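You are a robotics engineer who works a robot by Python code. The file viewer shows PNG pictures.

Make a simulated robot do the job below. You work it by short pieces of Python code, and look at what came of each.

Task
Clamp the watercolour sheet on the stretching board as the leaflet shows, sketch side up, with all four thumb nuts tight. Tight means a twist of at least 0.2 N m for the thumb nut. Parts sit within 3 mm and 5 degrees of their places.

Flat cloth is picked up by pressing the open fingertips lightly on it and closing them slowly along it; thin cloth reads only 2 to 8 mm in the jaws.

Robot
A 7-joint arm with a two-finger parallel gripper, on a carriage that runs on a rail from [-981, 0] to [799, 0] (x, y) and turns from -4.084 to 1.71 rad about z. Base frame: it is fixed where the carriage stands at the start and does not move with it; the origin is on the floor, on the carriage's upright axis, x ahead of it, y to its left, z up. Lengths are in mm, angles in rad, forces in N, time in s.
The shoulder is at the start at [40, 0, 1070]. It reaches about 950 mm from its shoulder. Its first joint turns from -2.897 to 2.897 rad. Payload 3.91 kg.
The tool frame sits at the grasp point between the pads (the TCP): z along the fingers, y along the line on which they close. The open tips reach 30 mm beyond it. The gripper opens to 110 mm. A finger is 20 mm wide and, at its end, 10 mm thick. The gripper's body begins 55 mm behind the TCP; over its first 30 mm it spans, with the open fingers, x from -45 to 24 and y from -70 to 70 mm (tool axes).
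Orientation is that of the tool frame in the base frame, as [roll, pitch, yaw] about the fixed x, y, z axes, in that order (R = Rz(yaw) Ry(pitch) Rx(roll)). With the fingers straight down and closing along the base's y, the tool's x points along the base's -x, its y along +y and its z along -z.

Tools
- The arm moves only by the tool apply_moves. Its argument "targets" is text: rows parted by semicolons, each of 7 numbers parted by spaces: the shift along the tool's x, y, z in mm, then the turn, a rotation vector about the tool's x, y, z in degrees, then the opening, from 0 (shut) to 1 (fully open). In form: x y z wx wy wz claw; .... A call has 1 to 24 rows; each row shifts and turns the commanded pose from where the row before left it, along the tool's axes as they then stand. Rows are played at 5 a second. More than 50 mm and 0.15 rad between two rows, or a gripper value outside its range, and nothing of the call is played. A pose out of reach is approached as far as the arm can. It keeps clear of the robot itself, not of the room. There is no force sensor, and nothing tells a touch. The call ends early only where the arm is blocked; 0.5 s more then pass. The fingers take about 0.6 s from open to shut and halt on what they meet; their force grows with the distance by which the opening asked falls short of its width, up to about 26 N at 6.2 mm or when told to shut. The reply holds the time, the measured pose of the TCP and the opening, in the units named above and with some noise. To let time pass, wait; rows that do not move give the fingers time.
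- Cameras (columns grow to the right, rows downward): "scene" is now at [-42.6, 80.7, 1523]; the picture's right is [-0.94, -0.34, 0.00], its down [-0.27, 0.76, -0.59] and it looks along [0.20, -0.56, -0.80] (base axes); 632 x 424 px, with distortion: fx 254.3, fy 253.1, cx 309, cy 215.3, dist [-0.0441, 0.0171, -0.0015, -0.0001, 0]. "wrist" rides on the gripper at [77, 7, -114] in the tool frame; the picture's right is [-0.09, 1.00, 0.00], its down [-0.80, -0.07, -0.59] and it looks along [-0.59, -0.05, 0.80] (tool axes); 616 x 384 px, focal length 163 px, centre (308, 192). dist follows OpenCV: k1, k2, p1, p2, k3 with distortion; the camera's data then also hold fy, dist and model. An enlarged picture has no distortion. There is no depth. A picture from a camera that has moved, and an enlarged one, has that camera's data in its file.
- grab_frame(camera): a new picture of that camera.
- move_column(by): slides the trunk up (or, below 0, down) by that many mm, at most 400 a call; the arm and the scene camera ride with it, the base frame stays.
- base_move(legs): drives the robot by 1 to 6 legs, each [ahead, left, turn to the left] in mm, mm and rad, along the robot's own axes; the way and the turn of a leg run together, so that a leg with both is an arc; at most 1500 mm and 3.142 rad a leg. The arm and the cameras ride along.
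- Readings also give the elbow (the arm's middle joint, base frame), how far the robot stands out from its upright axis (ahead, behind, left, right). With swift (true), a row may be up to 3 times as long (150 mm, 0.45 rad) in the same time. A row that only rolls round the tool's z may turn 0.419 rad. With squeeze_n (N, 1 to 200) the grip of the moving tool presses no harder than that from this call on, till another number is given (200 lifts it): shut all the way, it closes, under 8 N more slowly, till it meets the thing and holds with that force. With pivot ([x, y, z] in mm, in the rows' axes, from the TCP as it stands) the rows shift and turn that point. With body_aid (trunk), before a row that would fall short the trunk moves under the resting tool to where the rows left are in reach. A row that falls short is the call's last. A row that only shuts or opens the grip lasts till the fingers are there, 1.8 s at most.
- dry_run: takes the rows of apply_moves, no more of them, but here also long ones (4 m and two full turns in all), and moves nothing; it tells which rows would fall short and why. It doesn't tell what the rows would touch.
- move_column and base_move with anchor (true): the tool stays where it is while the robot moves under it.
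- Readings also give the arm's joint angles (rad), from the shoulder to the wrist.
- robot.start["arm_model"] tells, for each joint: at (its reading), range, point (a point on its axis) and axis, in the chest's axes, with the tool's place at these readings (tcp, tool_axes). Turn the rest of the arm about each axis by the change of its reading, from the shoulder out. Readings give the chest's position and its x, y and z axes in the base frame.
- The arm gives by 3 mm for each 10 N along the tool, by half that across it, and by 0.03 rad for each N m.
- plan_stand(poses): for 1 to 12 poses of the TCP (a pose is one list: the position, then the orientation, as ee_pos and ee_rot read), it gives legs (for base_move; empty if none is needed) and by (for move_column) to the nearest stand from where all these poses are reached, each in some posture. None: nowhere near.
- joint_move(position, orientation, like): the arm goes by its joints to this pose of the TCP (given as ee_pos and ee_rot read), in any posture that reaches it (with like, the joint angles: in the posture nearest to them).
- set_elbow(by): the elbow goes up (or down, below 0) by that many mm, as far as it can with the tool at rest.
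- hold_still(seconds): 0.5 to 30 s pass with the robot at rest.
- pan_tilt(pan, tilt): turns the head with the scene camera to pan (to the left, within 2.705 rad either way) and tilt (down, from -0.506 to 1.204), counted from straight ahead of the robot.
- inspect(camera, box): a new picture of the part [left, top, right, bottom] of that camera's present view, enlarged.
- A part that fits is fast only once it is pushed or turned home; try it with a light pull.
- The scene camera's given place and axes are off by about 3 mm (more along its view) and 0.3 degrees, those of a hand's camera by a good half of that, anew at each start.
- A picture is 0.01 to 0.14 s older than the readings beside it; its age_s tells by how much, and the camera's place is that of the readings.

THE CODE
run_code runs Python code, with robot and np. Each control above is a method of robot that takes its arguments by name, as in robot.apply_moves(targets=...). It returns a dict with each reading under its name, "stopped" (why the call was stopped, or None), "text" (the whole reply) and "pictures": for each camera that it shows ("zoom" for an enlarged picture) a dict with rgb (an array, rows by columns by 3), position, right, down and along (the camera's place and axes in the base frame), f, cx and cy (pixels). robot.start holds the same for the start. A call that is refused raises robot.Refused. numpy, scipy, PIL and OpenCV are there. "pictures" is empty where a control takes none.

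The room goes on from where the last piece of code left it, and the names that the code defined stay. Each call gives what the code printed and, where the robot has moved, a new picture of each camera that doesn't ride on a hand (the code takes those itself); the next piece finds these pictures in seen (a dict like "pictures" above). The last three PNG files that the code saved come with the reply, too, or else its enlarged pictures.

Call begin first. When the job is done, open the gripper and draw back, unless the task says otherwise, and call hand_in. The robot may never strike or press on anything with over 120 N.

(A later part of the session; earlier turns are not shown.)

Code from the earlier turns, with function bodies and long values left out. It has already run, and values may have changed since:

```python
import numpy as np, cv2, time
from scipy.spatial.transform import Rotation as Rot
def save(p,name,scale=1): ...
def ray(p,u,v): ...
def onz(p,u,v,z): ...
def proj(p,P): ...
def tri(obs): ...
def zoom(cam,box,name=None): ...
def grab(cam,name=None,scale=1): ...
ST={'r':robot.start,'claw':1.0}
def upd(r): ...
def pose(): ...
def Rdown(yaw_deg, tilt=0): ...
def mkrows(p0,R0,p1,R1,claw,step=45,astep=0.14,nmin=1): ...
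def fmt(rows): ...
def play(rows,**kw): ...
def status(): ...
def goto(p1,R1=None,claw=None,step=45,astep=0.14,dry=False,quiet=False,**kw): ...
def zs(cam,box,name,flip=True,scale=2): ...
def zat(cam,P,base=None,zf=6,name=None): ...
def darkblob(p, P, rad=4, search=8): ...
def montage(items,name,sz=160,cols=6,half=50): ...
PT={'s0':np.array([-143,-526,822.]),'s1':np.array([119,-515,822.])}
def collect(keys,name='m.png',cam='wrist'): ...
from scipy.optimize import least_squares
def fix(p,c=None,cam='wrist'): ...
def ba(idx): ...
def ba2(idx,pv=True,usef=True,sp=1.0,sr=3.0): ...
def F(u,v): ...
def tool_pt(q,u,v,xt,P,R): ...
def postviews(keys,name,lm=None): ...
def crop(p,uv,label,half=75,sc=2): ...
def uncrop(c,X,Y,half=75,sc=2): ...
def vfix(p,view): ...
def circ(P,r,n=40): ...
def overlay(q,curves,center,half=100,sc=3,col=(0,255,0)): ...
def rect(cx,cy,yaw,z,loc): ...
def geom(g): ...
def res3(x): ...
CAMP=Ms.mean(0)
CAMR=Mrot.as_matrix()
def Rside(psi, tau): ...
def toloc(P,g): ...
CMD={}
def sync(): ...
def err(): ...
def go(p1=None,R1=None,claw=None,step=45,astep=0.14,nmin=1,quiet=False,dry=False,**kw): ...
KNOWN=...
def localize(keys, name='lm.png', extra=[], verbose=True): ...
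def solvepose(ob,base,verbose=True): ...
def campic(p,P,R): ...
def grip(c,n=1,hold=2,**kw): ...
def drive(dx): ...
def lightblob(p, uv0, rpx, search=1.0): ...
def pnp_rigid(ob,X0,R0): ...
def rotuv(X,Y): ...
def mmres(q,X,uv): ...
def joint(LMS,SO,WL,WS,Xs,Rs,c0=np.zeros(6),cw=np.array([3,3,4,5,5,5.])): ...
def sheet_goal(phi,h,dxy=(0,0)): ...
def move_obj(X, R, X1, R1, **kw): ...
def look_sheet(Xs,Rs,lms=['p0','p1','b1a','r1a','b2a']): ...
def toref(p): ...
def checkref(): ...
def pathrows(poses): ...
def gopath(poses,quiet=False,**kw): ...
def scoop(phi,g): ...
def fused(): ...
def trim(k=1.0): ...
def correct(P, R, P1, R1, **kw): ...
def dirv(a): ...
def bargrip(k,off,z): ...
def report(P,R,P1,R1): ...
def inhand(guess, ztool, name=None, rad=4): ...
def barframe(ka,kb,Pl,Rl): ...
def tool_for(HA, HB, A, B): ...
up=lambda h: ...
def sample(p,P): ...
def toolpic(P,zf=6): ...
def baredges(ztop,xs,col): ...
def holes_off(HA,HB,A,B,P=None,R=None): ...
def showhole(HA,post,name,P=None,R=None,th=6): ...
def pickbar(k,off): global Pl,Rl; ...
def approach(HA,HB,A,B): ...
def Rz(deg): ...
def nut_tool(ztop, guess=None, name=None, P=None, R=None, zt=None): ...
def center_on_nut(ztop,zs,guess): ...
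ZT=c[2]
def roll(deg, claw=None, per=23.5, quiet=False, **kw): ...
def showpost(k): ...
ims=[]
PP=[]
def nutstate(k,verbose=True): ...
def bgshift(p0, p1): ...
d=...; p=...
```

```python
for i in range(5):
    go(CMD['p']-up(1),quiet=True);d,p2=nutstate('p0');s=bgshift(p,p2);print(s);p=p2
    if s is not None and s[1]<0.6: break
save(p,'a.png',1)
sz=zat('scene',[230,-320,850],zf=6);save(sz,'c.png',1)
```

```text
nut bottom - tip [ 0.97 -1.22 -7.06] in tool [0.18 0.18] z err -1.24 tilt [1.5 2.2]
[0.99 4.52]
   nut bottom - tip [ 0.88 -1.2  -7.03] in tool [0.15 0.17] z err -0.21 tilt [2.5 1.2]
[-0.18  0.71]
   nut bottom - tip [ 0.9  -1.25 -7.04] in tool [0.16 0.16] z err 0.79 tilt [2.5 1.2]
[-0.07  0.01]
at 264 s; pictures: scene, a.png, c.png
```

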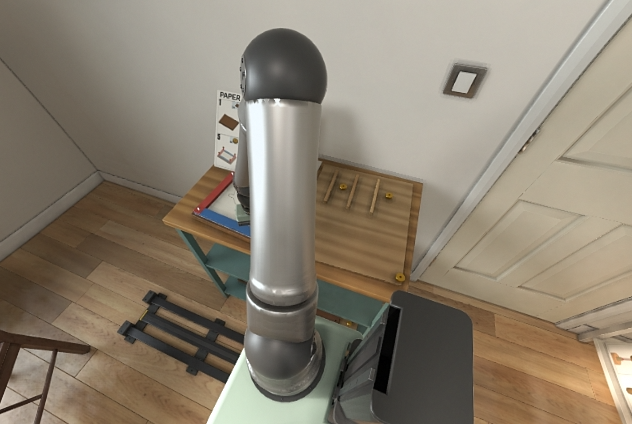

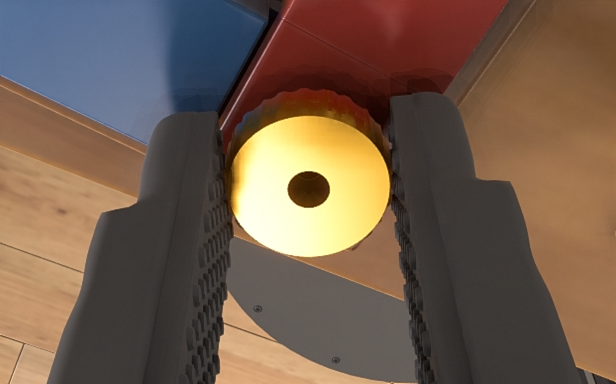

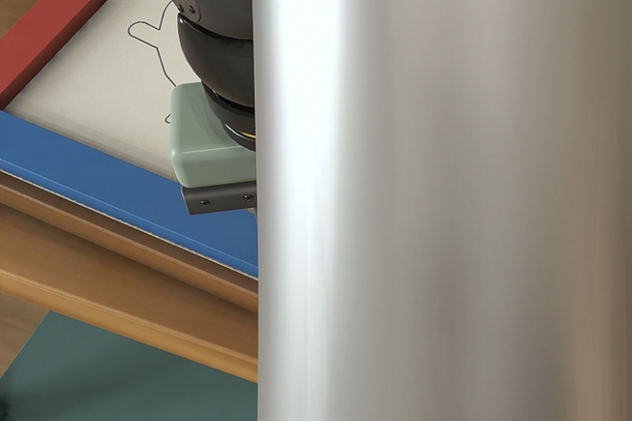

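```python
def knurl(p,c,nt=24):
    # phase (deg, modulo one tooth) of the knurl on the lower rim that faces the camera
    a=np.radians(np.arange(-52,52.1,0.5));out=[]
    for r in np.arange(12.6,13.6,0.1):
        out.append(sample(p,np.c_[c[0]+r*np.cos(a),c[1]+r*np.sin(a),0*a+c[2]+9.3]))
    s=np.mean(out,0);s=s-cv2.blur(s,(1,30));return a,s
def strip(p,c):
    a=np.radians(np.arange(-75,75.1,0.25));rr=np.arange(15.5,9,-0.08)
    A_,R_=np.meshgrid(a,rr);P=np.c_[c[0]+R_.ravel()*np.cos(A_.ravel()),c[1]+R_.ravel()*np.sin(A_.ravel()),0*A_.ravel()+c[2]+9.5]
    im=sample(p,P).reshape(len(rr),len(a),3);im=np.clip(im*1.6,0,255).astype(np.uint8).copy()
    for t in range(0,len(a),60): im[:6,t]=(0,255,0)
    return im
def yawerr():
    P,R=fused();return Rot.from_matrix(R@CMD['R'].T).as_rotvec()[2]*1000
def check(k,ims=None):
    P,R=fused();c,p=nut_tool(0,zt=ZT)
    if c is None: print('no nut');return
    bot=P+R@(c+[0,0,14])
    print('   yaw %.0f'%np.degrees(np.arctan2(R[1,0],R[0,0])),'lag %.1f'%yawerr(),'nut-tip',bot-PT[k],'in tool',c[:2],'z err %.1f'%(P[2]-CMD['p'][2]),'gap',ST['r']['finger_gap'],'q7',ST['r']['joint angles'][6])
    if ims is not None: ims.append(strip(p,c))
    return bot-PT[k]
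ims=[];check('p0',ims)
for d in [40,100,100,100]:
    roll(d,quiet=True);check('p0',ims)
save(np.vstack(ims),'a.png',2)
```

```text
yaw -60 lag -2.6 nut-tip [ 0.9  -1.25 -7.04] in tool [0.16 0.16] z err 0.8 gap 26.2 q7 -2.548
   yaw -100 lag -1.0 nut-tip [-0.12 -1.03 -7.88] in tool [0.12 0.12] z err -0.1 gap 26.2 q7 -2.011
   yaw 160 lag -0.5 nut-tip [-0.36  0.69 -8.31] in tool [0.16 0.24] z err -0.5 gap 26.2 q7 -0.7
   yaw 60 lag -1.2 nut-tip [ 0.94  0.2  -7.72] in tool [0.11 0.18] z err 0.1 gap 26.2 q7 0.632
   yaw -40 lag -3.0 nut-tip [ 0.22 -0.82 -8.56] in tool [0.34 0.13] z err -0.7 gap 26.2 q7 2.042
at 269 s; pictures: scene, a.png
```

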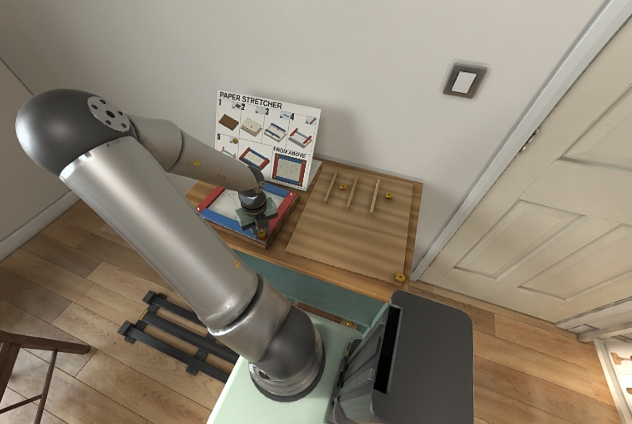

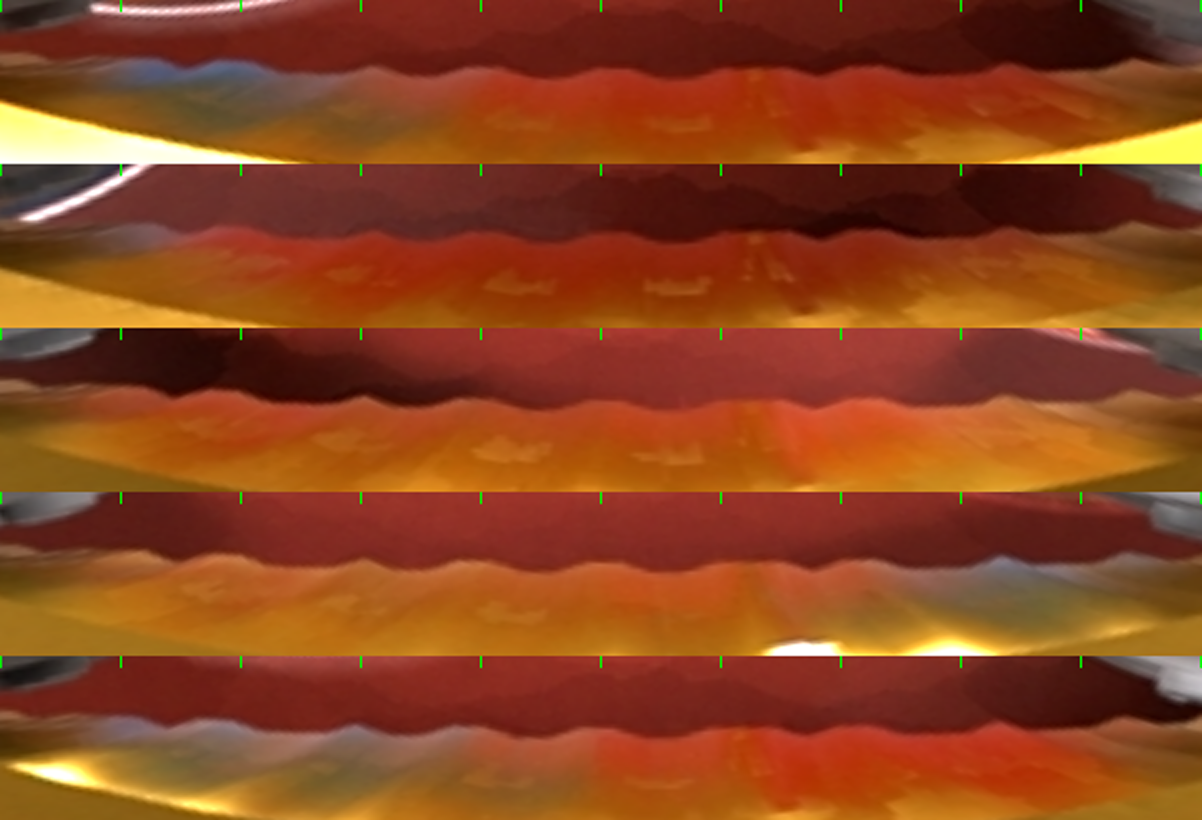

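```python
OPEN=36/110
def windback(k,deg=340,dz=1.0,sq=15):
    grip(OPEN,1,hold=2)
    obs=[]
    for d in (0,-deg/2,-deg/2):
        if d: roll(d,quiet=True)
        P,R=fused();c,p=nut_tool(0,zt=ZT)
        if c is not None: obs.append((campic(p,P,R),*proj(p,c)))
    N,rs=tri(obs);print('  free nut top - tip',N-PT[k],rs,'last in tool',c)
    go(CMD['p']-up(dz),quiet=True)
    grip(29/110,1,hold=1);grip(0,1,hold=4,squeeze_n=sq);return N
N=windback('p0',340,1.0)
ims=[];check('p0',ims)
for d in [85,85,85,85]:
    roll(d,quiet=True);check('p0',ims)
save(np.vstack(ims),'a.png',2)
sz=zat('scene',[230,-320,850],zf=6);save(sz,'c.png',2)
```

```text
t 270.0 gap 36.4
  free nut top - tip [-0.33 -0.32  5.06] [0.47, 0.77, 0.31] last in tool [-0.01 -0.21 19.17]
t 276.0 gap 29.4
t 277.4 gap 26.0
   yaw -60 lag 0.3 nut-tip [ 0.47  0.42 -9.71] in tool [-0.83  0.09] z err -0.9 gap 26.0 q7 -2.525
   yaw -145 lag -0.4 nut-tip [ 0.61  0.85 -9.2 ] in tool [-0.8   0.09] z err -0.4 gap 26.0 q7 -1.4
   yaw 130 lag -2.3 nut-tip [-0.15 -0.01 -9.68] in tool [-0.7   0.11] z err -0.9 gap 26.0 q7 -0.284
   yaw 45 lag -2.2 nut-tip [ -0.64  -0.25 -10.4 ] in tool [-0.67  0.1 ] z err -1.6 gap 26.0 q7 0.836
   yaw -40 lag -1.9 nut-tip [ -0.32   0.06 -10.26] in tool [-0.51  0.08] z err -1.4 gap 26.0 q7 2.033
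at 282 s; pictures: scene, a.png, c.png
```

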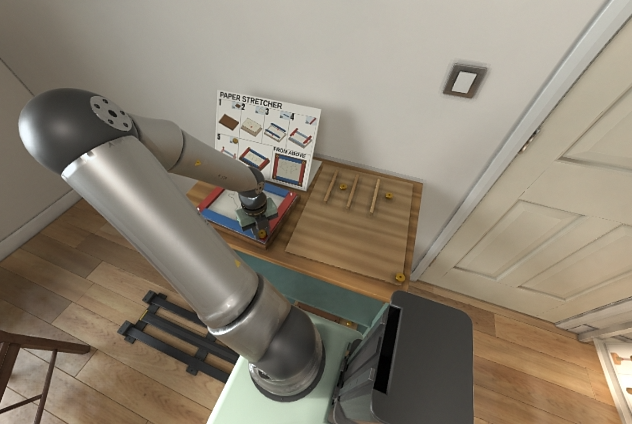

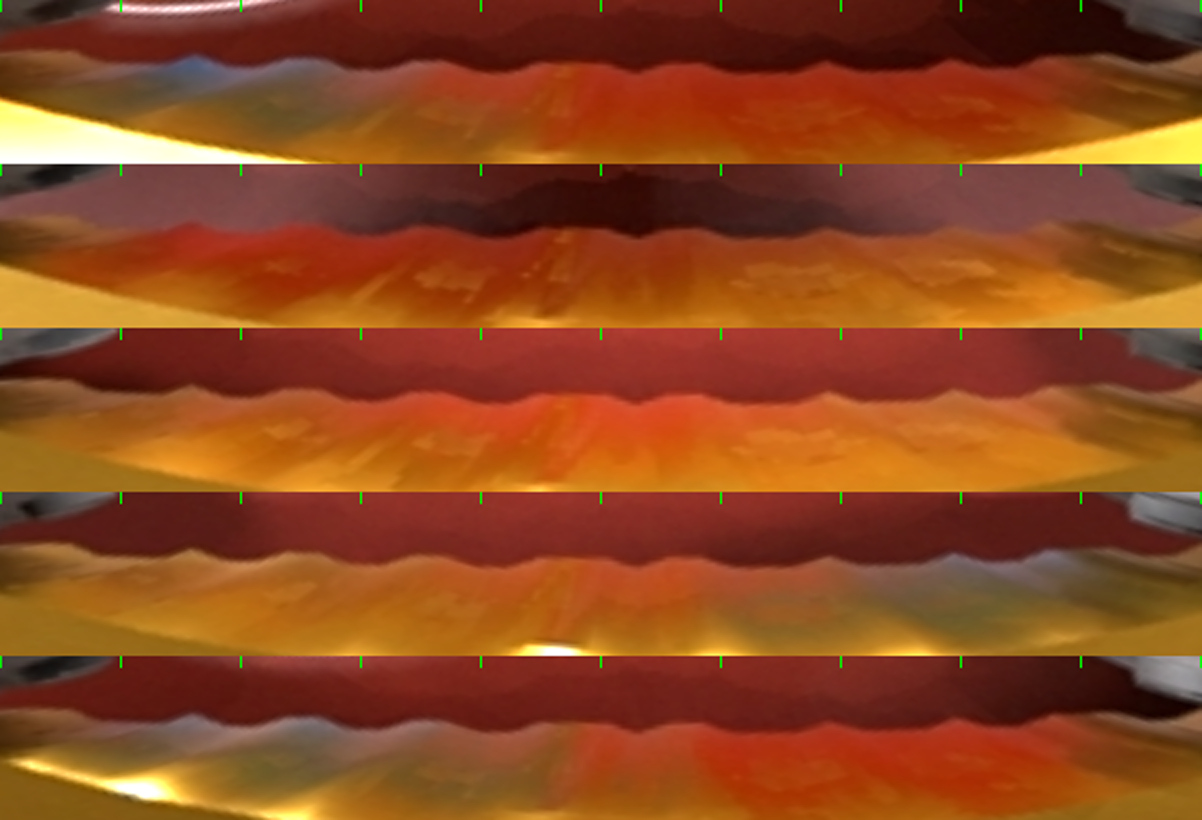

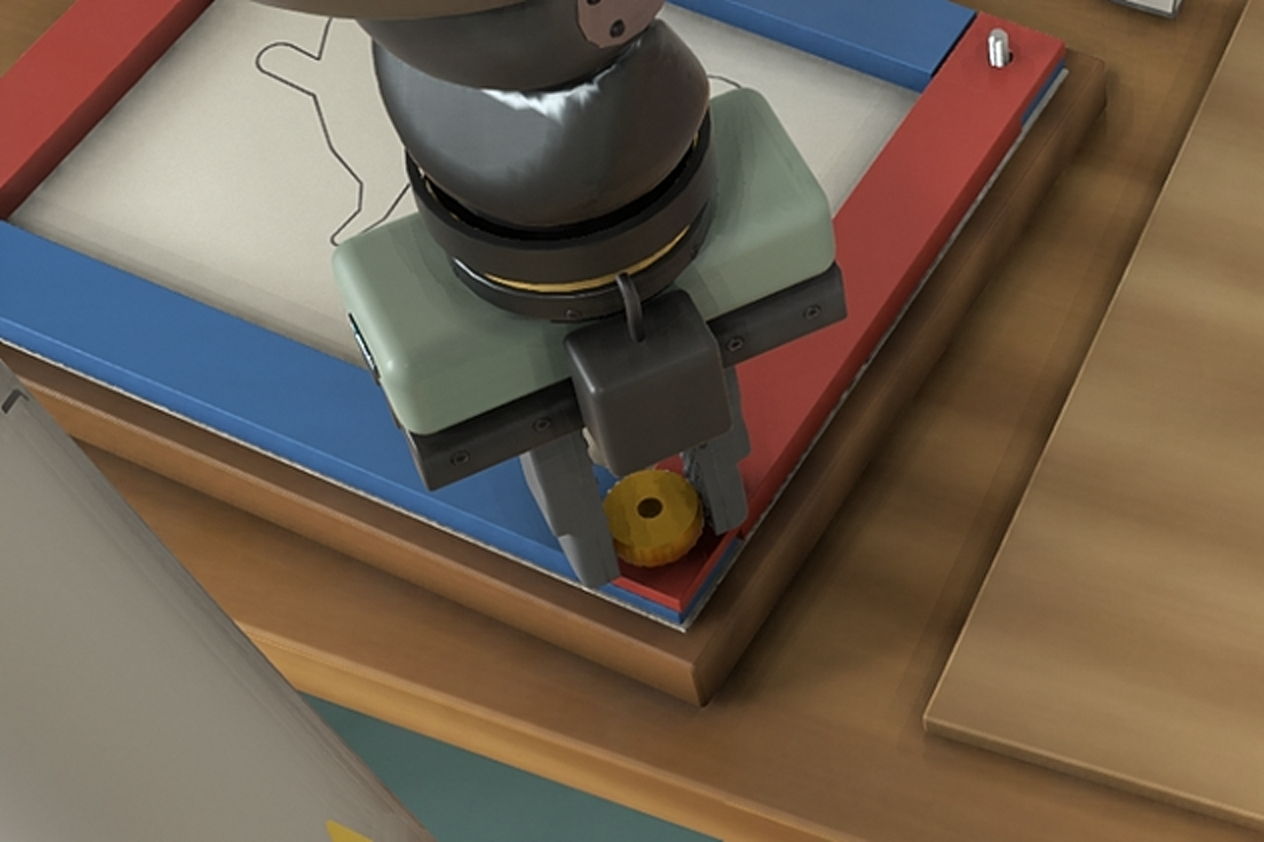

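```python
N=windback('p0',340,0.5)
def stroke(k,total=340,part=34,lim=5.0):
    ims=[];check(k,ims);done=0
    while done<total-1:
        d=min(part,total-done);roll(d,quiet=True);done+=d;check(k,ims)
        if yawerr()>lim: print('lag after',done);break
    save(np.vstack(ims),'a.png',1.5);return done
done=stroke('p0')
```

```text
t 283.6 gap 36.2
  free nut top - tip [-0.11 -0.43  5.17] [0.36, 0.25, 0.53] last in tool [ 0.2   0.27 19.17]
t 289.5 gap 29.0
t 290.9 gap 25.4
   yaw -60 lag 3.4 nut-tip [-0.37 -0.8  -7.85] in tool [0.14 0.11] z err 1.5 gap 25.4 q7 -2.539
   yaw -94 lag 5.4 nut-tip [ 0.2  -0.5  -8.08] in tool [0.14 0.13] z err 1.2 gap 25.4 q7 -2.087
lag after 34
at 292 s; pictures: scene, a.png
```

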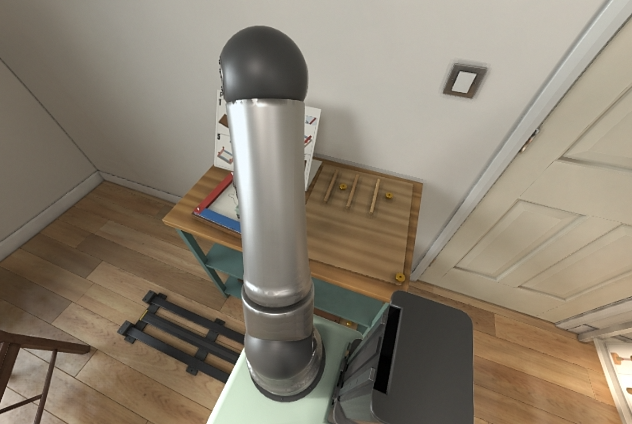

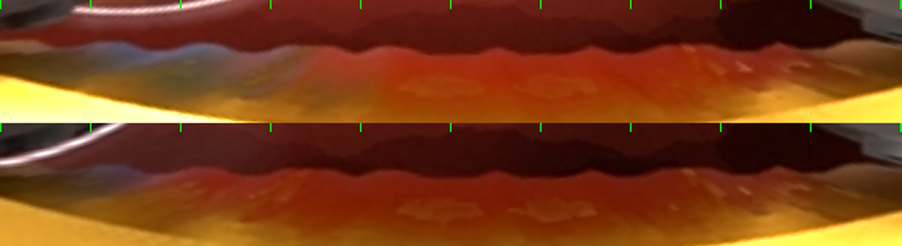

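```python
def holeview(depths=(2.8,),gain=2.5):
    c,p=nut_tool(0,zt=ZT)
    xs=np.arange(5,-5,-0.03);ys=np.arange(-5,5,0.03);X,Y=np.meshgrid(xs,ys,indexing='ij')
    im=sample(p,np.c_[c[0]+X.ravel(),c[1]+Y.ravel(),0*X.ravel()+c[2]]).reshape(len(xs),len(ys),3)
    ins=np.hypot(X,Y)<2.8;g=200/np.percentile(im[ins].max(1),98);im=np.clip(im*g,0,255).astype(np.uint8).copy()
    for d in depths:
        for T in circ(c+[0,0,d],2,30):
            o=CAMP+(T-CAMP)*(c[2]-CAMP[2])/(T[2]-CAMP[2])-c
            cv2.circle(im,(int(round((o[1]+5)/0.03)),int(round((5-o[0])/0.03))),1,(0,255,0),-1)
    return im
save(holeview((2.8,5)),'a.png',2)
sz=zat('scene',[230,-320,850],zf=6);print(ST['r']['text'])
```

```text
time_s: 291.7
ee_pos: [211.1, -298.7, 873.7]
ee_rot: [-3.137, 0.001, -1.636]
finger_gap: 25.4
joint angles: [1.241, 0.463, 0.356, 2.299, -0.377, 0.433, -2.087]
elbow: [64.4, -185.6, 1390.5]
joints allow a turn about the tool's z of: [6.283, -1.571]
trunk travel left (down, up): [-510.0, 80.0]
robot x, y, heading: [-49.4, -2.4, -0.002]
stands out: [1061.0, 1141.0, 220.0, 400.0]
chest position: [-50.0, -0.2, 1062.9]
chest axes: [[1.0, -0.0064, 0.0], [0.0064, 1.0, -0.0001], [0.0, 0.0001, 1.0]]
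head pan, tilt: [-1.203, 0.902]
at 292 s; pictures: a.png
```

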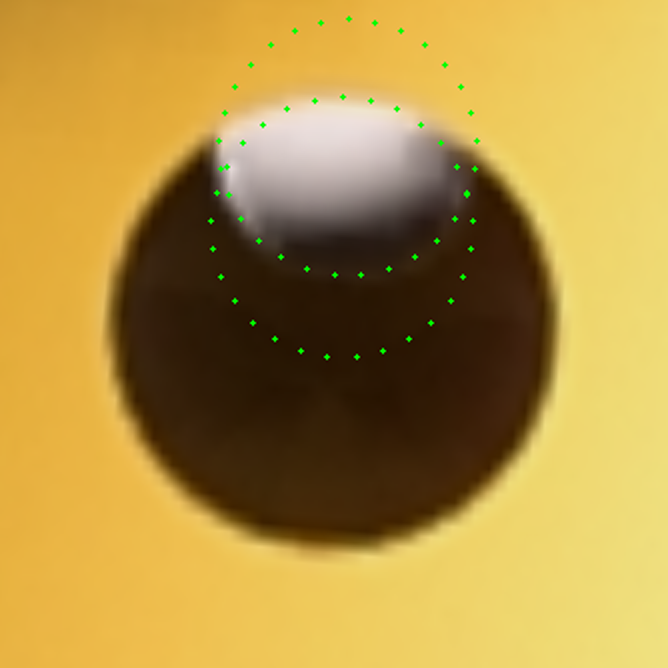

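```python
def stroke(k,parts,name='a.png'):
    ims=[];check(k,ims)
    for d in parts:
        roll(d,quiet=True);check(k,ims)
    save(np.vstack(ims),name,1.5)
stroke('p0',[102,102,102],'a.png')
N=windback('p0',340,1.0)
stroke('p0',[85]*4,'b.png')
N=windback('p0',340,1.0)
roll(20,quiet=True)
save(holeview((2.8,3.5)),'c.png',2)
```

```text
yaw -94 lag 5.4 nut-tip [ 0.2  -0.5  -8.08] in tool [0.14 0.13] z err 1.2 gap 25.4 q7 -2.087
   yaw 164 lag 1.0 nut-tip [-0.46  0.24 -8.62] in tool [0.45 0.18] z err 0.7 gap 25.4 q7 -0.744
   yaw 62 lag 0.4 nut-tip [ 0.05  0.23 -8.81] in tool [0.45 0.15] z err 0.5 gap 25.4 q7 0.6
   yaw -40 lag -3.4 nut-tip [-0.06  0.29 -9.75] in tool [0.48 0.16] z err -0.4 gap 25.4 q7 2.039
t 296.9 gap 35.5
  free nut top - tip [0.06 0.22 3.41] [1.08, 0.52, 0.62] last in tool [ 0.47 -0.58 19.17]
t 302.6 gap 28.5
t 304.0 gap 26.2
   yaw -60 lag -0.2 nut-tip [ -0.75  -0.49 -10.42] in tool [-0.07  0.1 ] z err -0.1 gap 26.2 q7 -2.519
   yaw -145 lag 1.3 nut-tip [ -0.07  -0.42 -10.67] in tool [0.17 0.1 ] z err -0.3 gap 26.2 q7 -1.4
   yaw 130 lag -1.9 nut-tip [ -0.12  -0.23 -10.57] in tool [-0.41  0.15] z err -0.3 gap 25.9 q7 -0.311
   yaw 45 lag 0.3 nut-tip [  0.54  -0.47 -10.8 ] in tool [-0.25  0.15] z err -0.5 gap 25.9 q7 0.813
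   yaw -40 lag 0.1 nut-tip [  0.04  -0.25 -11.46] in tool [0.67 0.12] z err -1.1 gap 25.6 q7 2.019
t 309.6 gap 35.8
  free nut top - tip [-0.04 -0.31  2.14] [0.22, 0.23, 0.38] last in tool [ 0.07 -0.36 19.17]
t 315.0 gap 28.9
t 316.4 gap 26.3
at 317 s; pictures: scene, a.png, b.png, c.png
```

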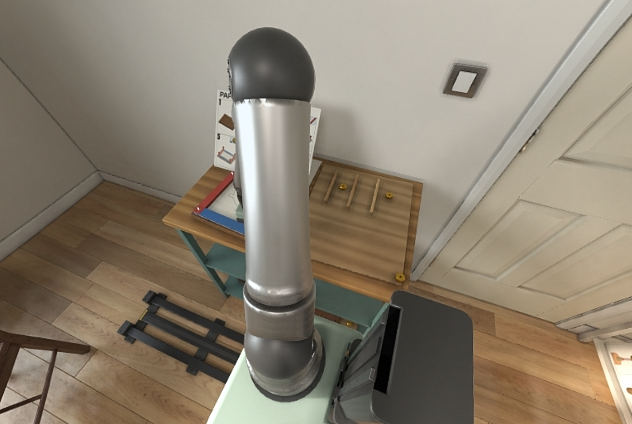

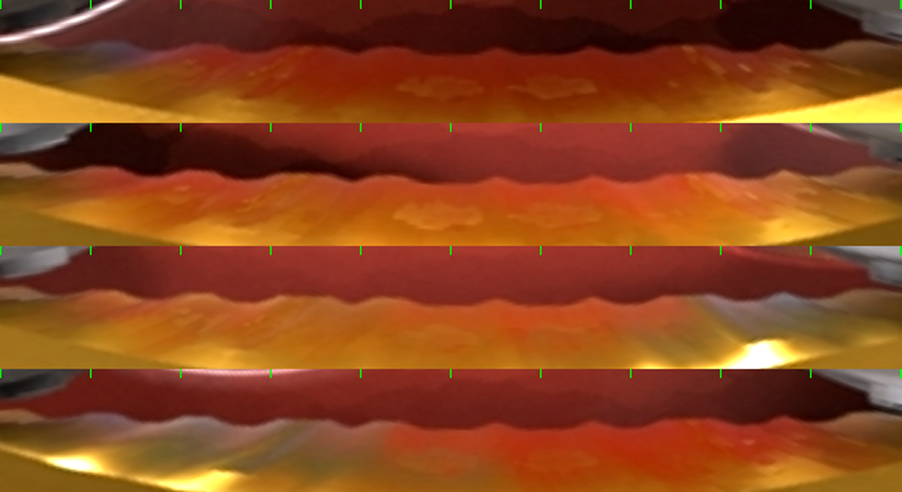

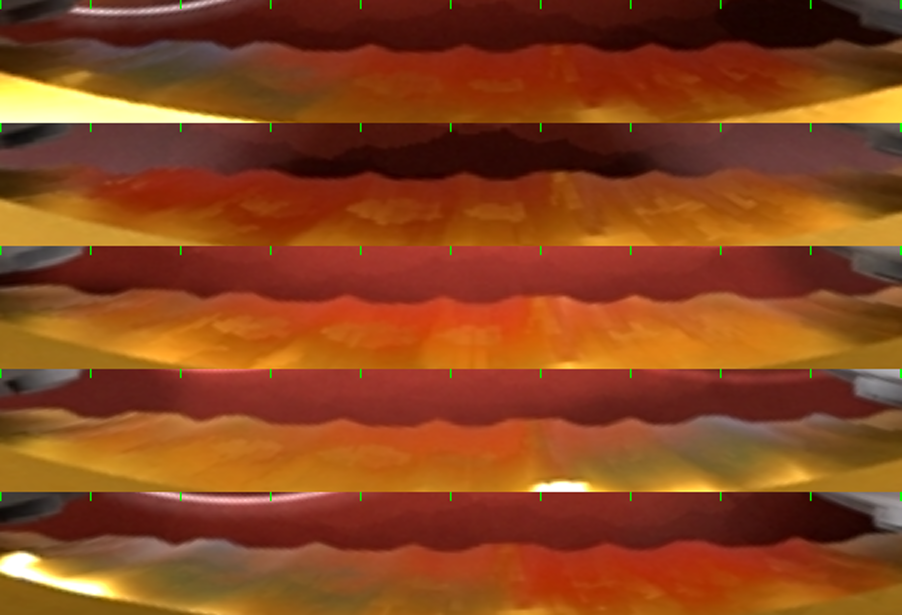

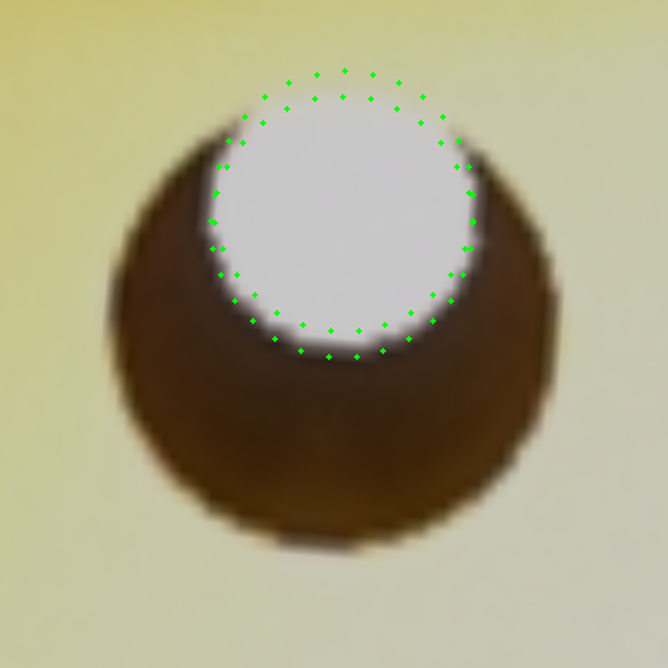

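```python
BOX=[[0,10,205,138],[205,0,410,128],[411,10,616,138],[10,130,190,242],[440,130,616,240]]
def snap():
    upd(robot.hold_still(seconds=0.5));P,R=fused()
    return [campic(zoom('wrist',b),np.zeros(3),np.eye(3)) for b in BOX],P,R
def motion(s0,s1):
    # small rigid motion of the tool between two snapshots (tool axes; mm, mrad)
    Z0,P,R=s0;Z1=s1[0];X=[];U=[];W=[]
    for j,(a,b) in enumerate(zip(Z0,Z1)):
        g0,g1=[cv2.GaussianBlur(cv2.cvtColor(z['rgb'],cv2.COLOR_RGB2GRAY),(0,0),1.2) for z in(a,b)]
        pts=cv2.goodFeaturesToTrack(g0,60,0.02,14,blockSize=9)
        if pts is None: continue
        q,st,e=cv2.calcOpticalFlowPyrLK(g0,g1,pts,None,winSize=(31,31),maxLevel=2)
        for p0,p1,ok in zip(pts[:,0],q[:,0],st[:,0]):
            if not ok: continue
            o,d=ray(a,*p0);ow,dw=P+R@o,R@d
            # leave out the gripper itself
            v=192+163.4*(d@CAMR[:,1])/(d@CAMR[:,2]);u=308+163.4*(d@CAMR[:,0])/(d@CAMR[:,2])
            if v>198 and 160<u<465 or v>145 and 240<u<385: continue
            t=(825-ow[2])/dw[2] if dw[2]<-0.05 else 2000;h=ow+t*dw
            if not(-265<h[0]<598 and -780<h[1]<-250): t=min(-ow[2]/dw[2],2500) if dw[2]<-0.05 else 2500
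            elif h[1]<-570 and h[0]>165: t*=0.8
            X.append(o+t*d);U.append((p1-[a['cx'],a['cy']])/a['f'])
    X=np.array(X);U=np.array(U)
    def res(x):
        D=((X-x[:3])@Rot.from_rotvec(x[3:]/1000).as_matrix()-CAMP)@CAMR;return ((D[:,:2]/D[:,2:]-U)*490).ravel()
    s=least_squares(res,np.zeros(6),loss='soft_l1',f_scale=0.2)
    return s.x,len(X),np.median(np.abs(s.fun))
ims=[];check('p0',ims);roll(8,quiet=True);check('p0',ims);roll(8,quiet=True);check('p0',ims)
sa=snap();sa2=snap();print('still',motion(sa,sa2))
grip(OPEN,1,hold=3);sb=snap();print('release',motion(sa2,sb));check('p0',ims)
save(np.vstack(ims),'a.png',2)
```

```text
yaw -80 lag 2.2 nut-tip [ -0.15   0.03 -12.13] in tool [-0.52  0.07] z err -0.8 gap 26.3 q7 -2.272
   yaw -88 lag 5.8 nut-tip [  0.39  -0.28 -12.28] in tool [-0.52  0.05] z err -1.0 gap 26.3 q7 -2.168
   yaw -96 lag -0.8 nut-tip [  0.88  -0.37 -12.79] in tool [-0.5   0.05] z err -1.5 gap 26.3 q7 -2.058
still (array([-0.01,  0.01, -0.09, -0.22, -0.2 ,  0.06]), 89, np.float64(0.12004825989184176))
t 320.2 gap 36.0
release (array([ 0.02, -0.03,  0.02, -0.05, -0.26, -0.04]), 78, np.float64(0.22851127341656605))
   yaw -96 lag -0.9 nut-tip [  0.9   -0.35 -12.79] in tool [-0.52  0.04] z err -1.5 gap 36.0 q7 -2.058
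at 321 s; pictures: scene, a.png
```

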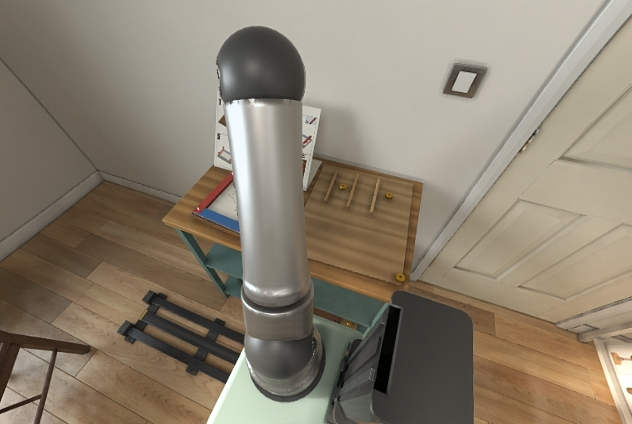

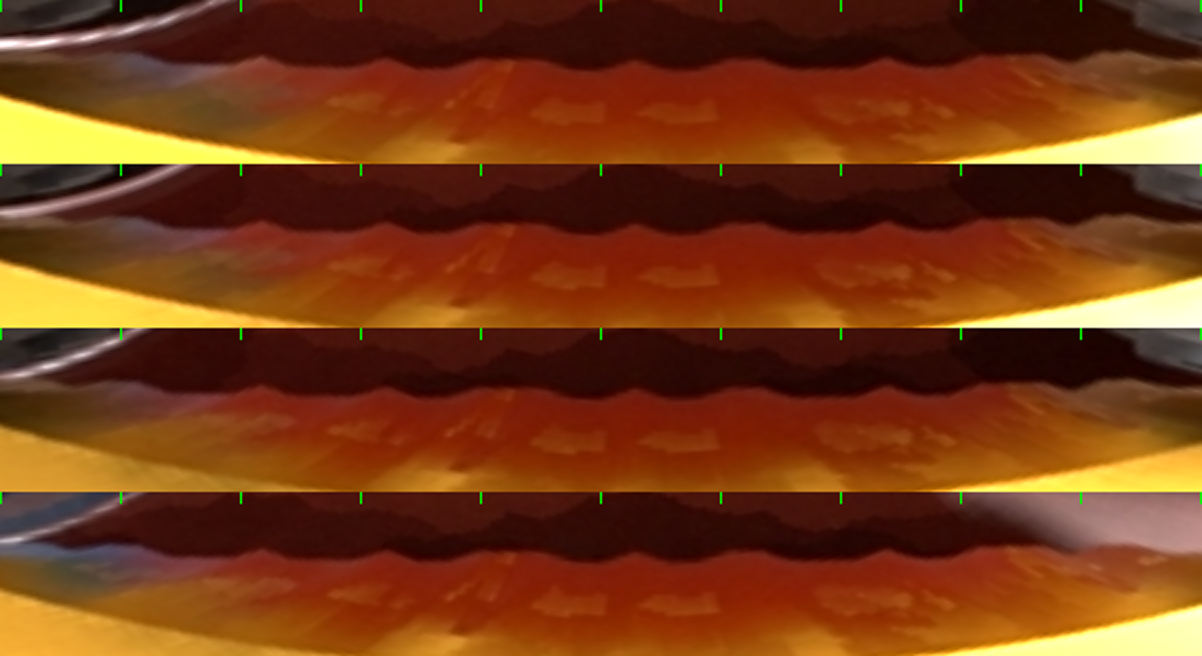

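```python
from scipy.ndimage import gaussian_filter
def phase(p,c,nt=22):
    a=np.radians(np.arange(-41,41.1,0.5));rr=np.arange(12.0,14.6,0.04)
    A_,R_=np.meshgrid(a,rr);P=np.c_[c[0]+R_.ravel()*np.cos(A_.ravel()),c[1]+R_.ravel()*np.sin(A_.ravel()),0*A_.ravel()+c[2]+9.5]
    im=np.log(sample(p,P).reshape(len(rr),len(a),3)+12)
    g=np.linalg.norm(gaussian_filter(im,(2,1,0),order=(1,0,0)),axis=2)
    w=g**4;r=(w*rr[:,None]).sum(0)/w.sum(0)
    M=np.c_[np.cos(nt*a),np.sin(nt*a),a*0+1,a,a*a];k=np.linalg.lstsq(M,r,rcond=None)[0]
    return np.degrees(np.arctan2(k[1],k[0]))/nt,np.hypot(k[0],k[1])
TOOTH=360/22
def ph():
    c,p=nut_tool(0,zt=ZT);return (*phase(p,c),c,p)
def turn_until_slip(maxdeg,part=22,lim=2.5,name='a.png'):
    f0,am,c,p=ph();ims=[strip(p,c)];done=0
    while done<maxdeg-1:
        d=min(part,maxdeg-done);roll(d,quiet=True);done+=d
        f,am,c,p=ph();ims.append(strip(p,c));df=(f-f0+TOOTH/2)%TOOTH-TOOTH/2;f0=f
        print('  %d: dphase %.1f amp %.2f lag %.1f'%(done,df,am,yawerr()),c[:2],ST['r']['finger_gap'])
        if abs(df)>lim: break
    save(np.vstack(ims[-6:]),name,1.5);return done
go(CMD['p']+up(0.7),quiet=True)
grip(29/110,1,hold=1);grip(0,1,hold=4,squeeze_n=15)
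done=turn_until_slip(300)
```

```text
t 322.5 gap 29.0
t 323.9 gap 26.2
  22: dphase -0.2 amp 0.13 lag -2.9 [0.18 0.12] 26.2
  44: dphase -2.1 amp 0.15 lag -1.3 [0.23 0.12] 26.1
  66: dphase 5.9 amp 0.16 lag -6.1 [-0.32  0.14] 25.8
at 326 s; pictures: scene, a.png
```

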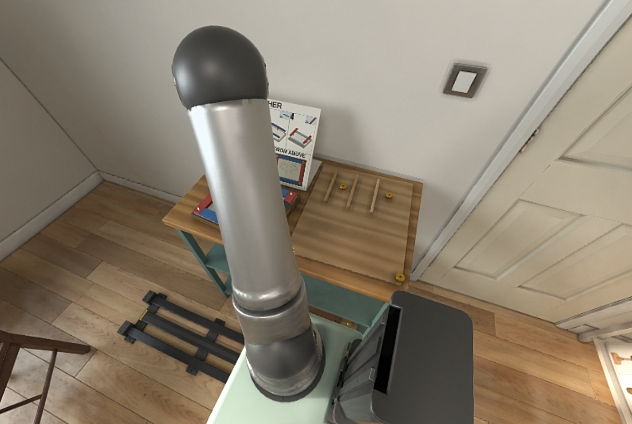

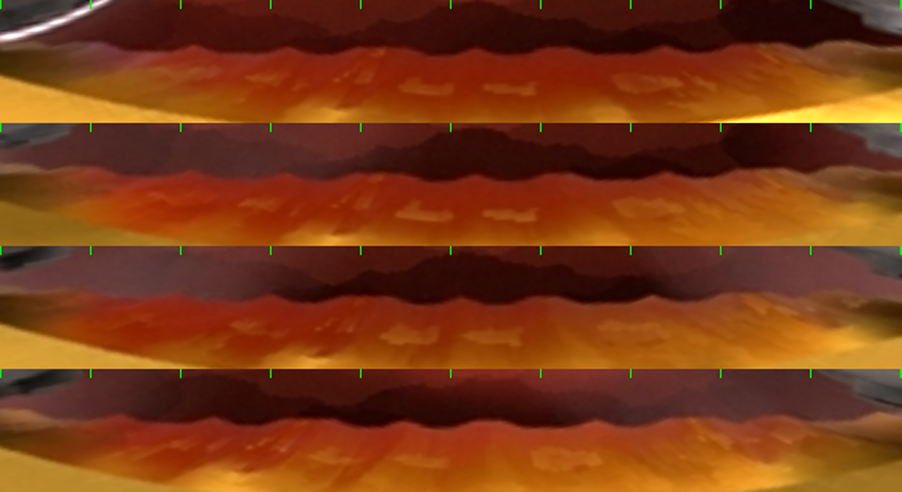

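```python
done=turn_until_slip(30,part=6,lim=99)
sa=snap();grip(OPEN,1,hold=3);sb=snap();print('release',motion(sa,sb))
c,p=nut_tool(0,zt=ZT);print(c,phase(p,c))
save(holeview((2.3,3.0)),'c.png',1.5)
```

```text
6: dphase -0.4 amp 0.16 lag 3.7 [-0.31  0.14] 25.8
  12: dphase -0.2 amp 0.16 lag -1.7 [-0.25  0.14] 25.7
  18: dphase -0.3 amp 0.17 lag 4.6 [-0.2   0.13] 25.7
  24: dphase -0.4 amp 0.17 lag 0.1 [-0.12  0.15] 25.8
  30: dphase -0.2 amp 0.17 lag 3.4 [-0.09  0.17] 25.7
t 330.0 gap 35.6
release (array([ 0.  ,  0.  ,  0.06,  0.29, -0.27,  0.05]), 165, np.float64(0.43024837051976544))
[-0.14  0.17 19.17] (np.float64(6.020321143947911), np.float64(0.16967240460150568))
at 331 s; pictures: scene, a.png, c.png
```

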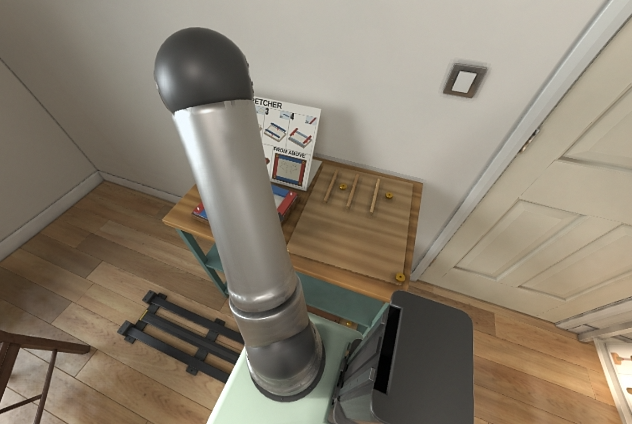

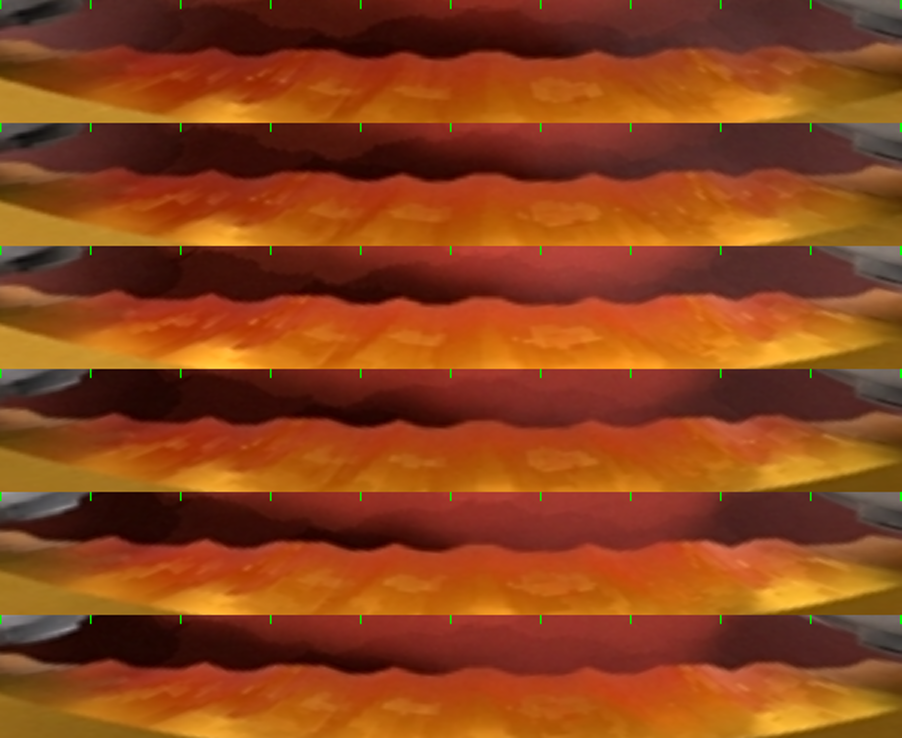

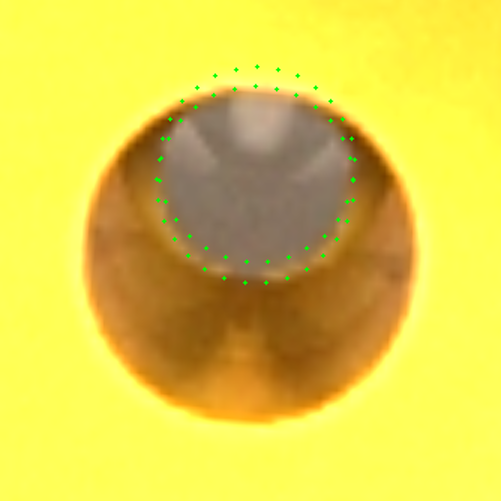

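```python
def turn_steps(maxdeg,part=7,need=3,name='a.png'):
    f0,am,c,p=ph();ims=[strip(p,c)];done=0;n=0;log=[]
    while done<maxdeg-1:
        d=min(part,maxdeg-done);r=roll(d,quiet=True);done+=d
        f,am,c,p=ph();ims.append(strip(p,c));df=(f-f0+TOOTH*0.7)%TOOTH-TOOTH*0.7;f0=f
        log.append((done,df,yawerr(),c[0],r['finger_gap']))
        n=n+1 if df<-0.7*d else 0
        if n>=need or r['stopped']: break
    log=np.array(log)
    for nm,row in zip(['deg','slip','lag','x','gap'],log.T): print('  ',nm,np.round(row,1).tolist())
    save(np.vstack(ims[-6:]),name,1.5);return done,n>=need
grip(29/110,1,hold=1);grip(0,1,hold=4,squeeze_n=15)
print(turn_steps(200))
print(ST['r']['joint angles'])
```

```text
t 331.8 gap 29.1
t 333.2 gap 25.7
   deg [7.0, 14.0, 21.0, 28.0, 35.0, 42.0, 49.0, 56.0, 63.0, 70.0, 77.0, 84.0, 91.0, 98.0, 105.0]
   slip [-0.1, 0.0, 0.0, 0.1, -0.1, -0.5, -0.2, -0.1, -0.1, -0.7, -0.3, -3.5, -7.8, -7.8, -7.4]
   lag [5.5, 0.7, 8.5, 9.2, 4.0, 12.7, 5.1, 5.9, 6.3, 7.7, 9.3, 1.8, 6.3, 0.6, 1.4]
   x [-0.1, -0.1, -0.1, -0.1, -0.1, -0.1, -0.0, 0.0, 0.1, 0.1, 0.1, 0.2, 0.3, 0.4, 0.5]
   gap [25.7, 25.7, 25.7, 25.7, 25.7, 25.8, 25.7, 25.7, 25.7, 25.7, 25.8, 25.9, 26.4, 26.4, 25.7]
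(105, True)
[0.457, 0.499, -0.531, 2.299, 0.574, 0.471, 0.579]
at 341 s; pictures: scene, a.png
```

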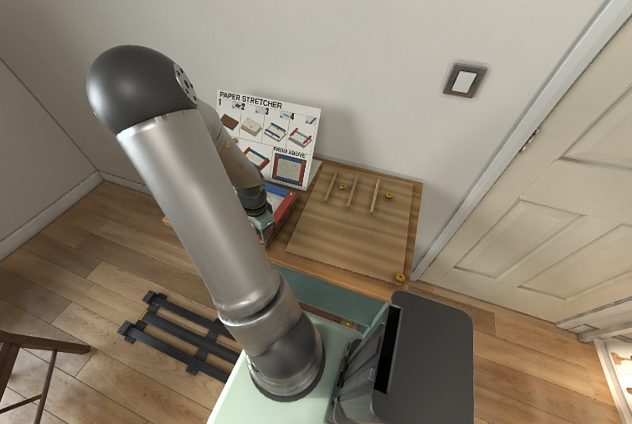

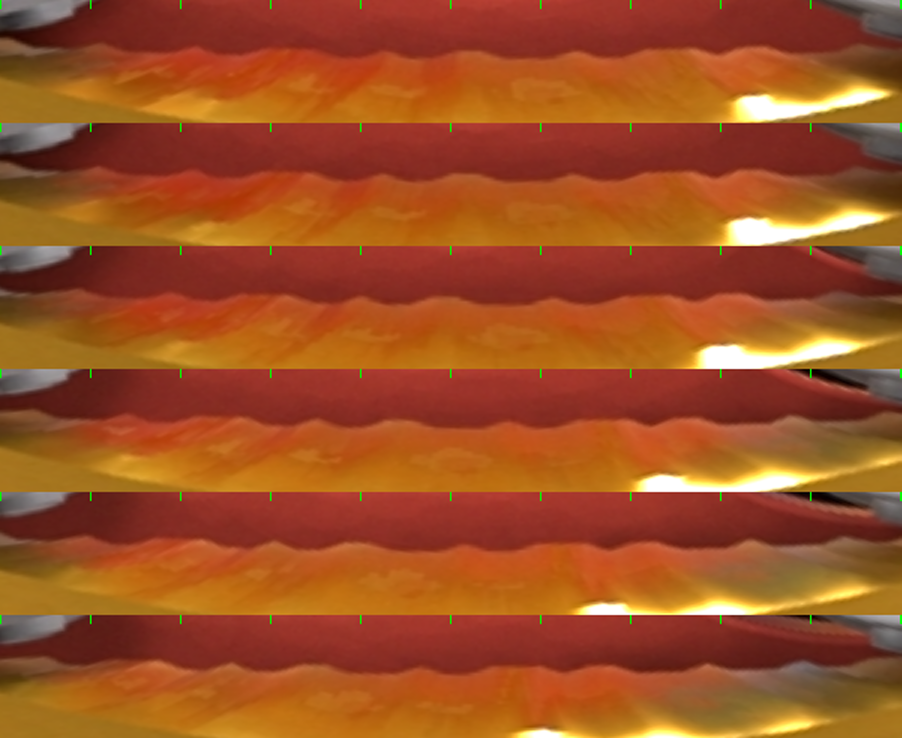

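```python
sa=snap();grip(OPEN,1,hold=3);sb=snap();print('release',motion(sa,sb))
def loadtest(sq,deg,steps=1):
    f00=ph()[0]
    grip(29/110,1,hold=1);grip(0,1,hold=4,squeeze_n=sq);f0=ph()[0]
    for i in range(steps): roll(deg/steps,quiet=True)
    sa=snap();f1=ph()[0];g=ST['r']['finger_gap'];l1=yawerr();q1=np.array(ST['r']['joint angles'])
    grip(OPEN,1,hold=3);sb=snap();f2=ph()[0];m=motion(sa,sb)
    w=lambda x:(x+TOOTH*0.7)%TOOTH-TOOTH*0.7
    print('sq',sq,'turn',deg,'grip shift %.1f slip %.1f on release %.1f'%(w(f0-f00),w(f1-f0),w(f2-f1)),'gap',g,'lag %.1f -> %.1f'%(l1,yawerr()),'spring',m[0],m[1],round(m[2],2),'dq',(np.array(ST['r']['joint angles'])-q1)*1000)
loadtest(15,4);loadtest(15,4);loadtest(15,6)
```

```text
t 342.8 gap 35.8
release (array([ 0.01, -0.09, -0.06, -0.05, -0.25, -0.02]), 246, np.float64(0.20081498951771914))
t 344.1 gap 29.0
t 345.5 gap 25.7
t 347.7 gap 35.9
sq 15 turn 4 grip shift -0.1 slip -3.1 on release -0.5 gap 25.6 lag 8.0 -> -3.1 spring [ 0.13 -0.26 -0.17 -0.45 -0.23 10.16] 196 0.22 dq [-2.  0. -2.  2.  2.  1.  7.]
t 349.0 gap 28.5
t 350.4 gap 25.8
t 352.5 gap 35.7
sq 15 turn 4 grip shift 0.1 slip -2.9 on release -0.4 gap 25.8 lag 8.4 -> -1.0 spring [-0.71  0.17 -0.22  4.52 -7.4  10.3 ] 207 0.43 dq [-14.   5. -10.  -4.  -9.   3.  19.]
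t 353.8 gap 28.9
t 355.2 gap 25.7
t 357.5 gap 36.0
sq 15 turn 6 grip shift 0.1 slip -5.7 on release 0.0 gap 25.9 lag 3.6 -> 3.6 spring [-0.05 -0.04  0.01 -0.02 -0.2  -0.04] 202 0.26 dq [0. 0. 0. 0. 0. 0. 0.]
at 358 s; pictures: scene, 1260_zoom.png, 1261_zoom.png, 1263_zoom.png
```

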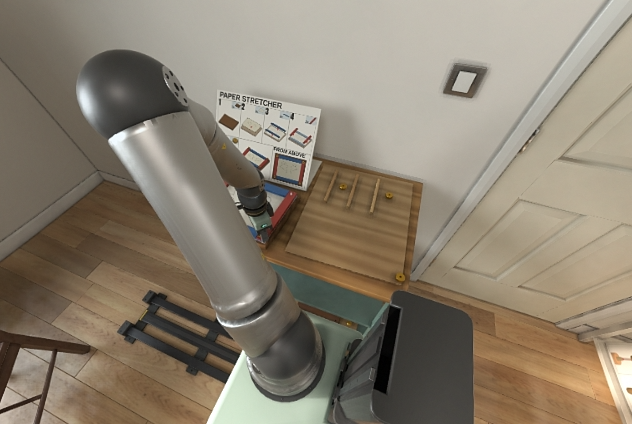

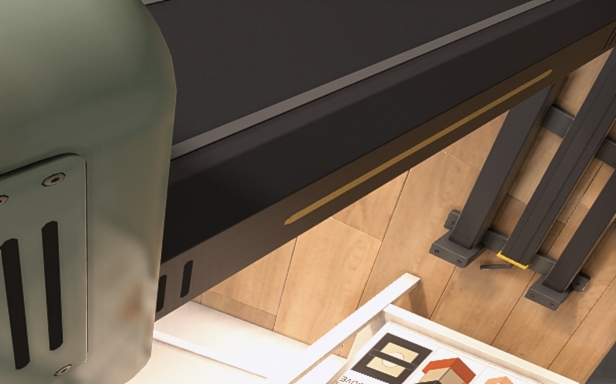

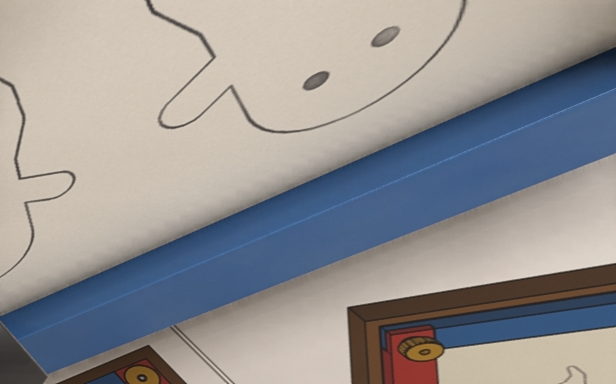

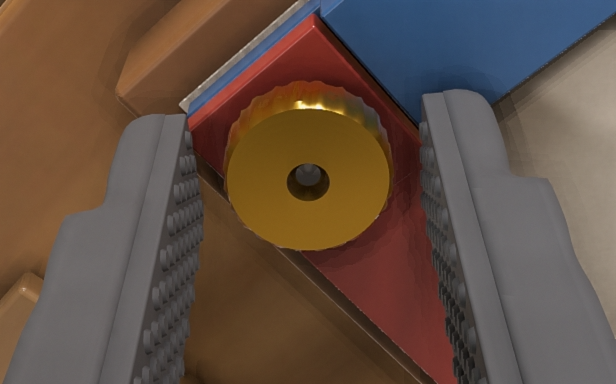

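```python
sb0=zat('scene',[400,-420,850],zf=4)
grip(29/110,1,hold=1);grip(0,1,hold=4,squeeze_n=200)
print(turn_steps(90,part=5,need=4))
print(ST['r']['joint angles'])
```

```text
t 358.8 gap 29.5
t 360.2 gap 25.8
   deg [5.0, 10.0, 15.0, 20.0]
   slip [-4.3, -4.4, -6.2, -6.0]
   lag [4.9, 10.0, 1.2, 1.6]
   x [1.2, 1.4, 1.3, 1.2]
   gap [25.9, 25.9, 25.7, 25.2]
(20, True)
[0.318, 0.55, -0.696, 2.297, 0.74, 0.527, 1.023]
at 363 s; pictures: scene, a.png
```

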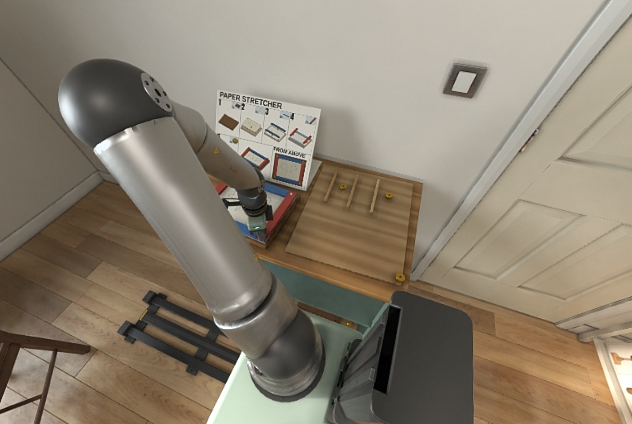

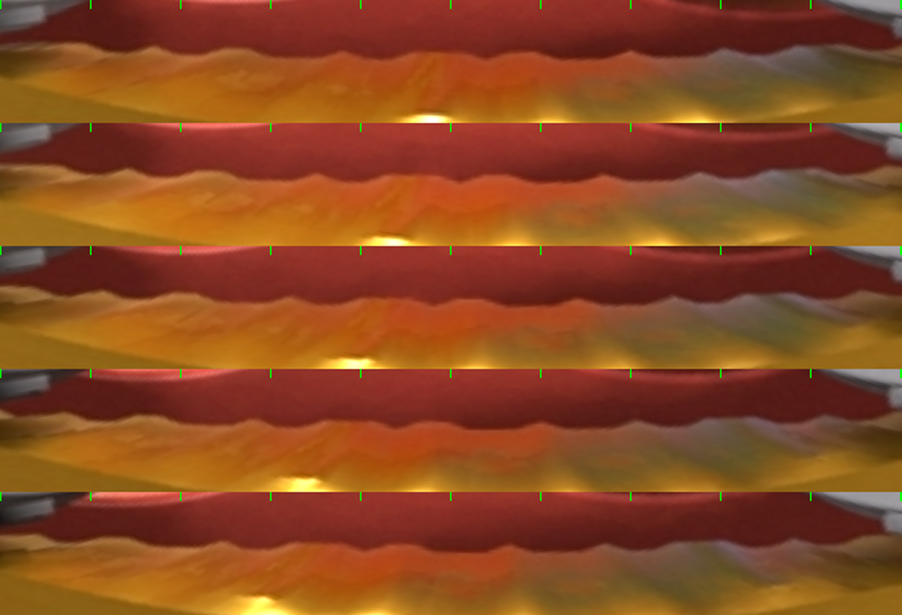

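```python
print(turn_steps(48,part=3,need=99))
print(ST['r']['joint angles'])
```

```text
deg [3.0, 6.0, 9.0, 12.0, 15.0, 18.0, 21.0, 24.0, 27.0, 30.0, 33.0, 36.0, 39.0, 42.0, 45.0, 48.0]
   slip [-1.9, -1.7, -0.7, -0.3, -0.2, -0.3, -0.2, -0.2, -0.3, -0.1, -1.0, -3.5, -2.4, -2.9, -3.0, -3.2]
   lag [14.7, 10.5, 10.3, 16.1, 13.5, 11.1, 13.5, 11.6, 12.5, 14.3, 14.3, 4.8, 9.7, 8.1, 8.6, 9.6]
   x [1.1, 1.1, 0.9, 0.9, 0.9, 0.8, 0.8, 0.8, 0.8, 0.8, 0.6, 1.0, 1.1, 0.8, 0.8, 0.9]
   gap [25.2, 25.3, 25.6, 25.6, 25.6, 25.6, 25.5, 25.5, 25.5, 25.5, 25.7, 25.7, 25.8, 26.0, 26.0, 25.9]
(48, False)
[0.164, 0.634, -0.881, 2.299, 0.915, 0.614, 1.705]
at 371 s; pictures: scene, a.png
```

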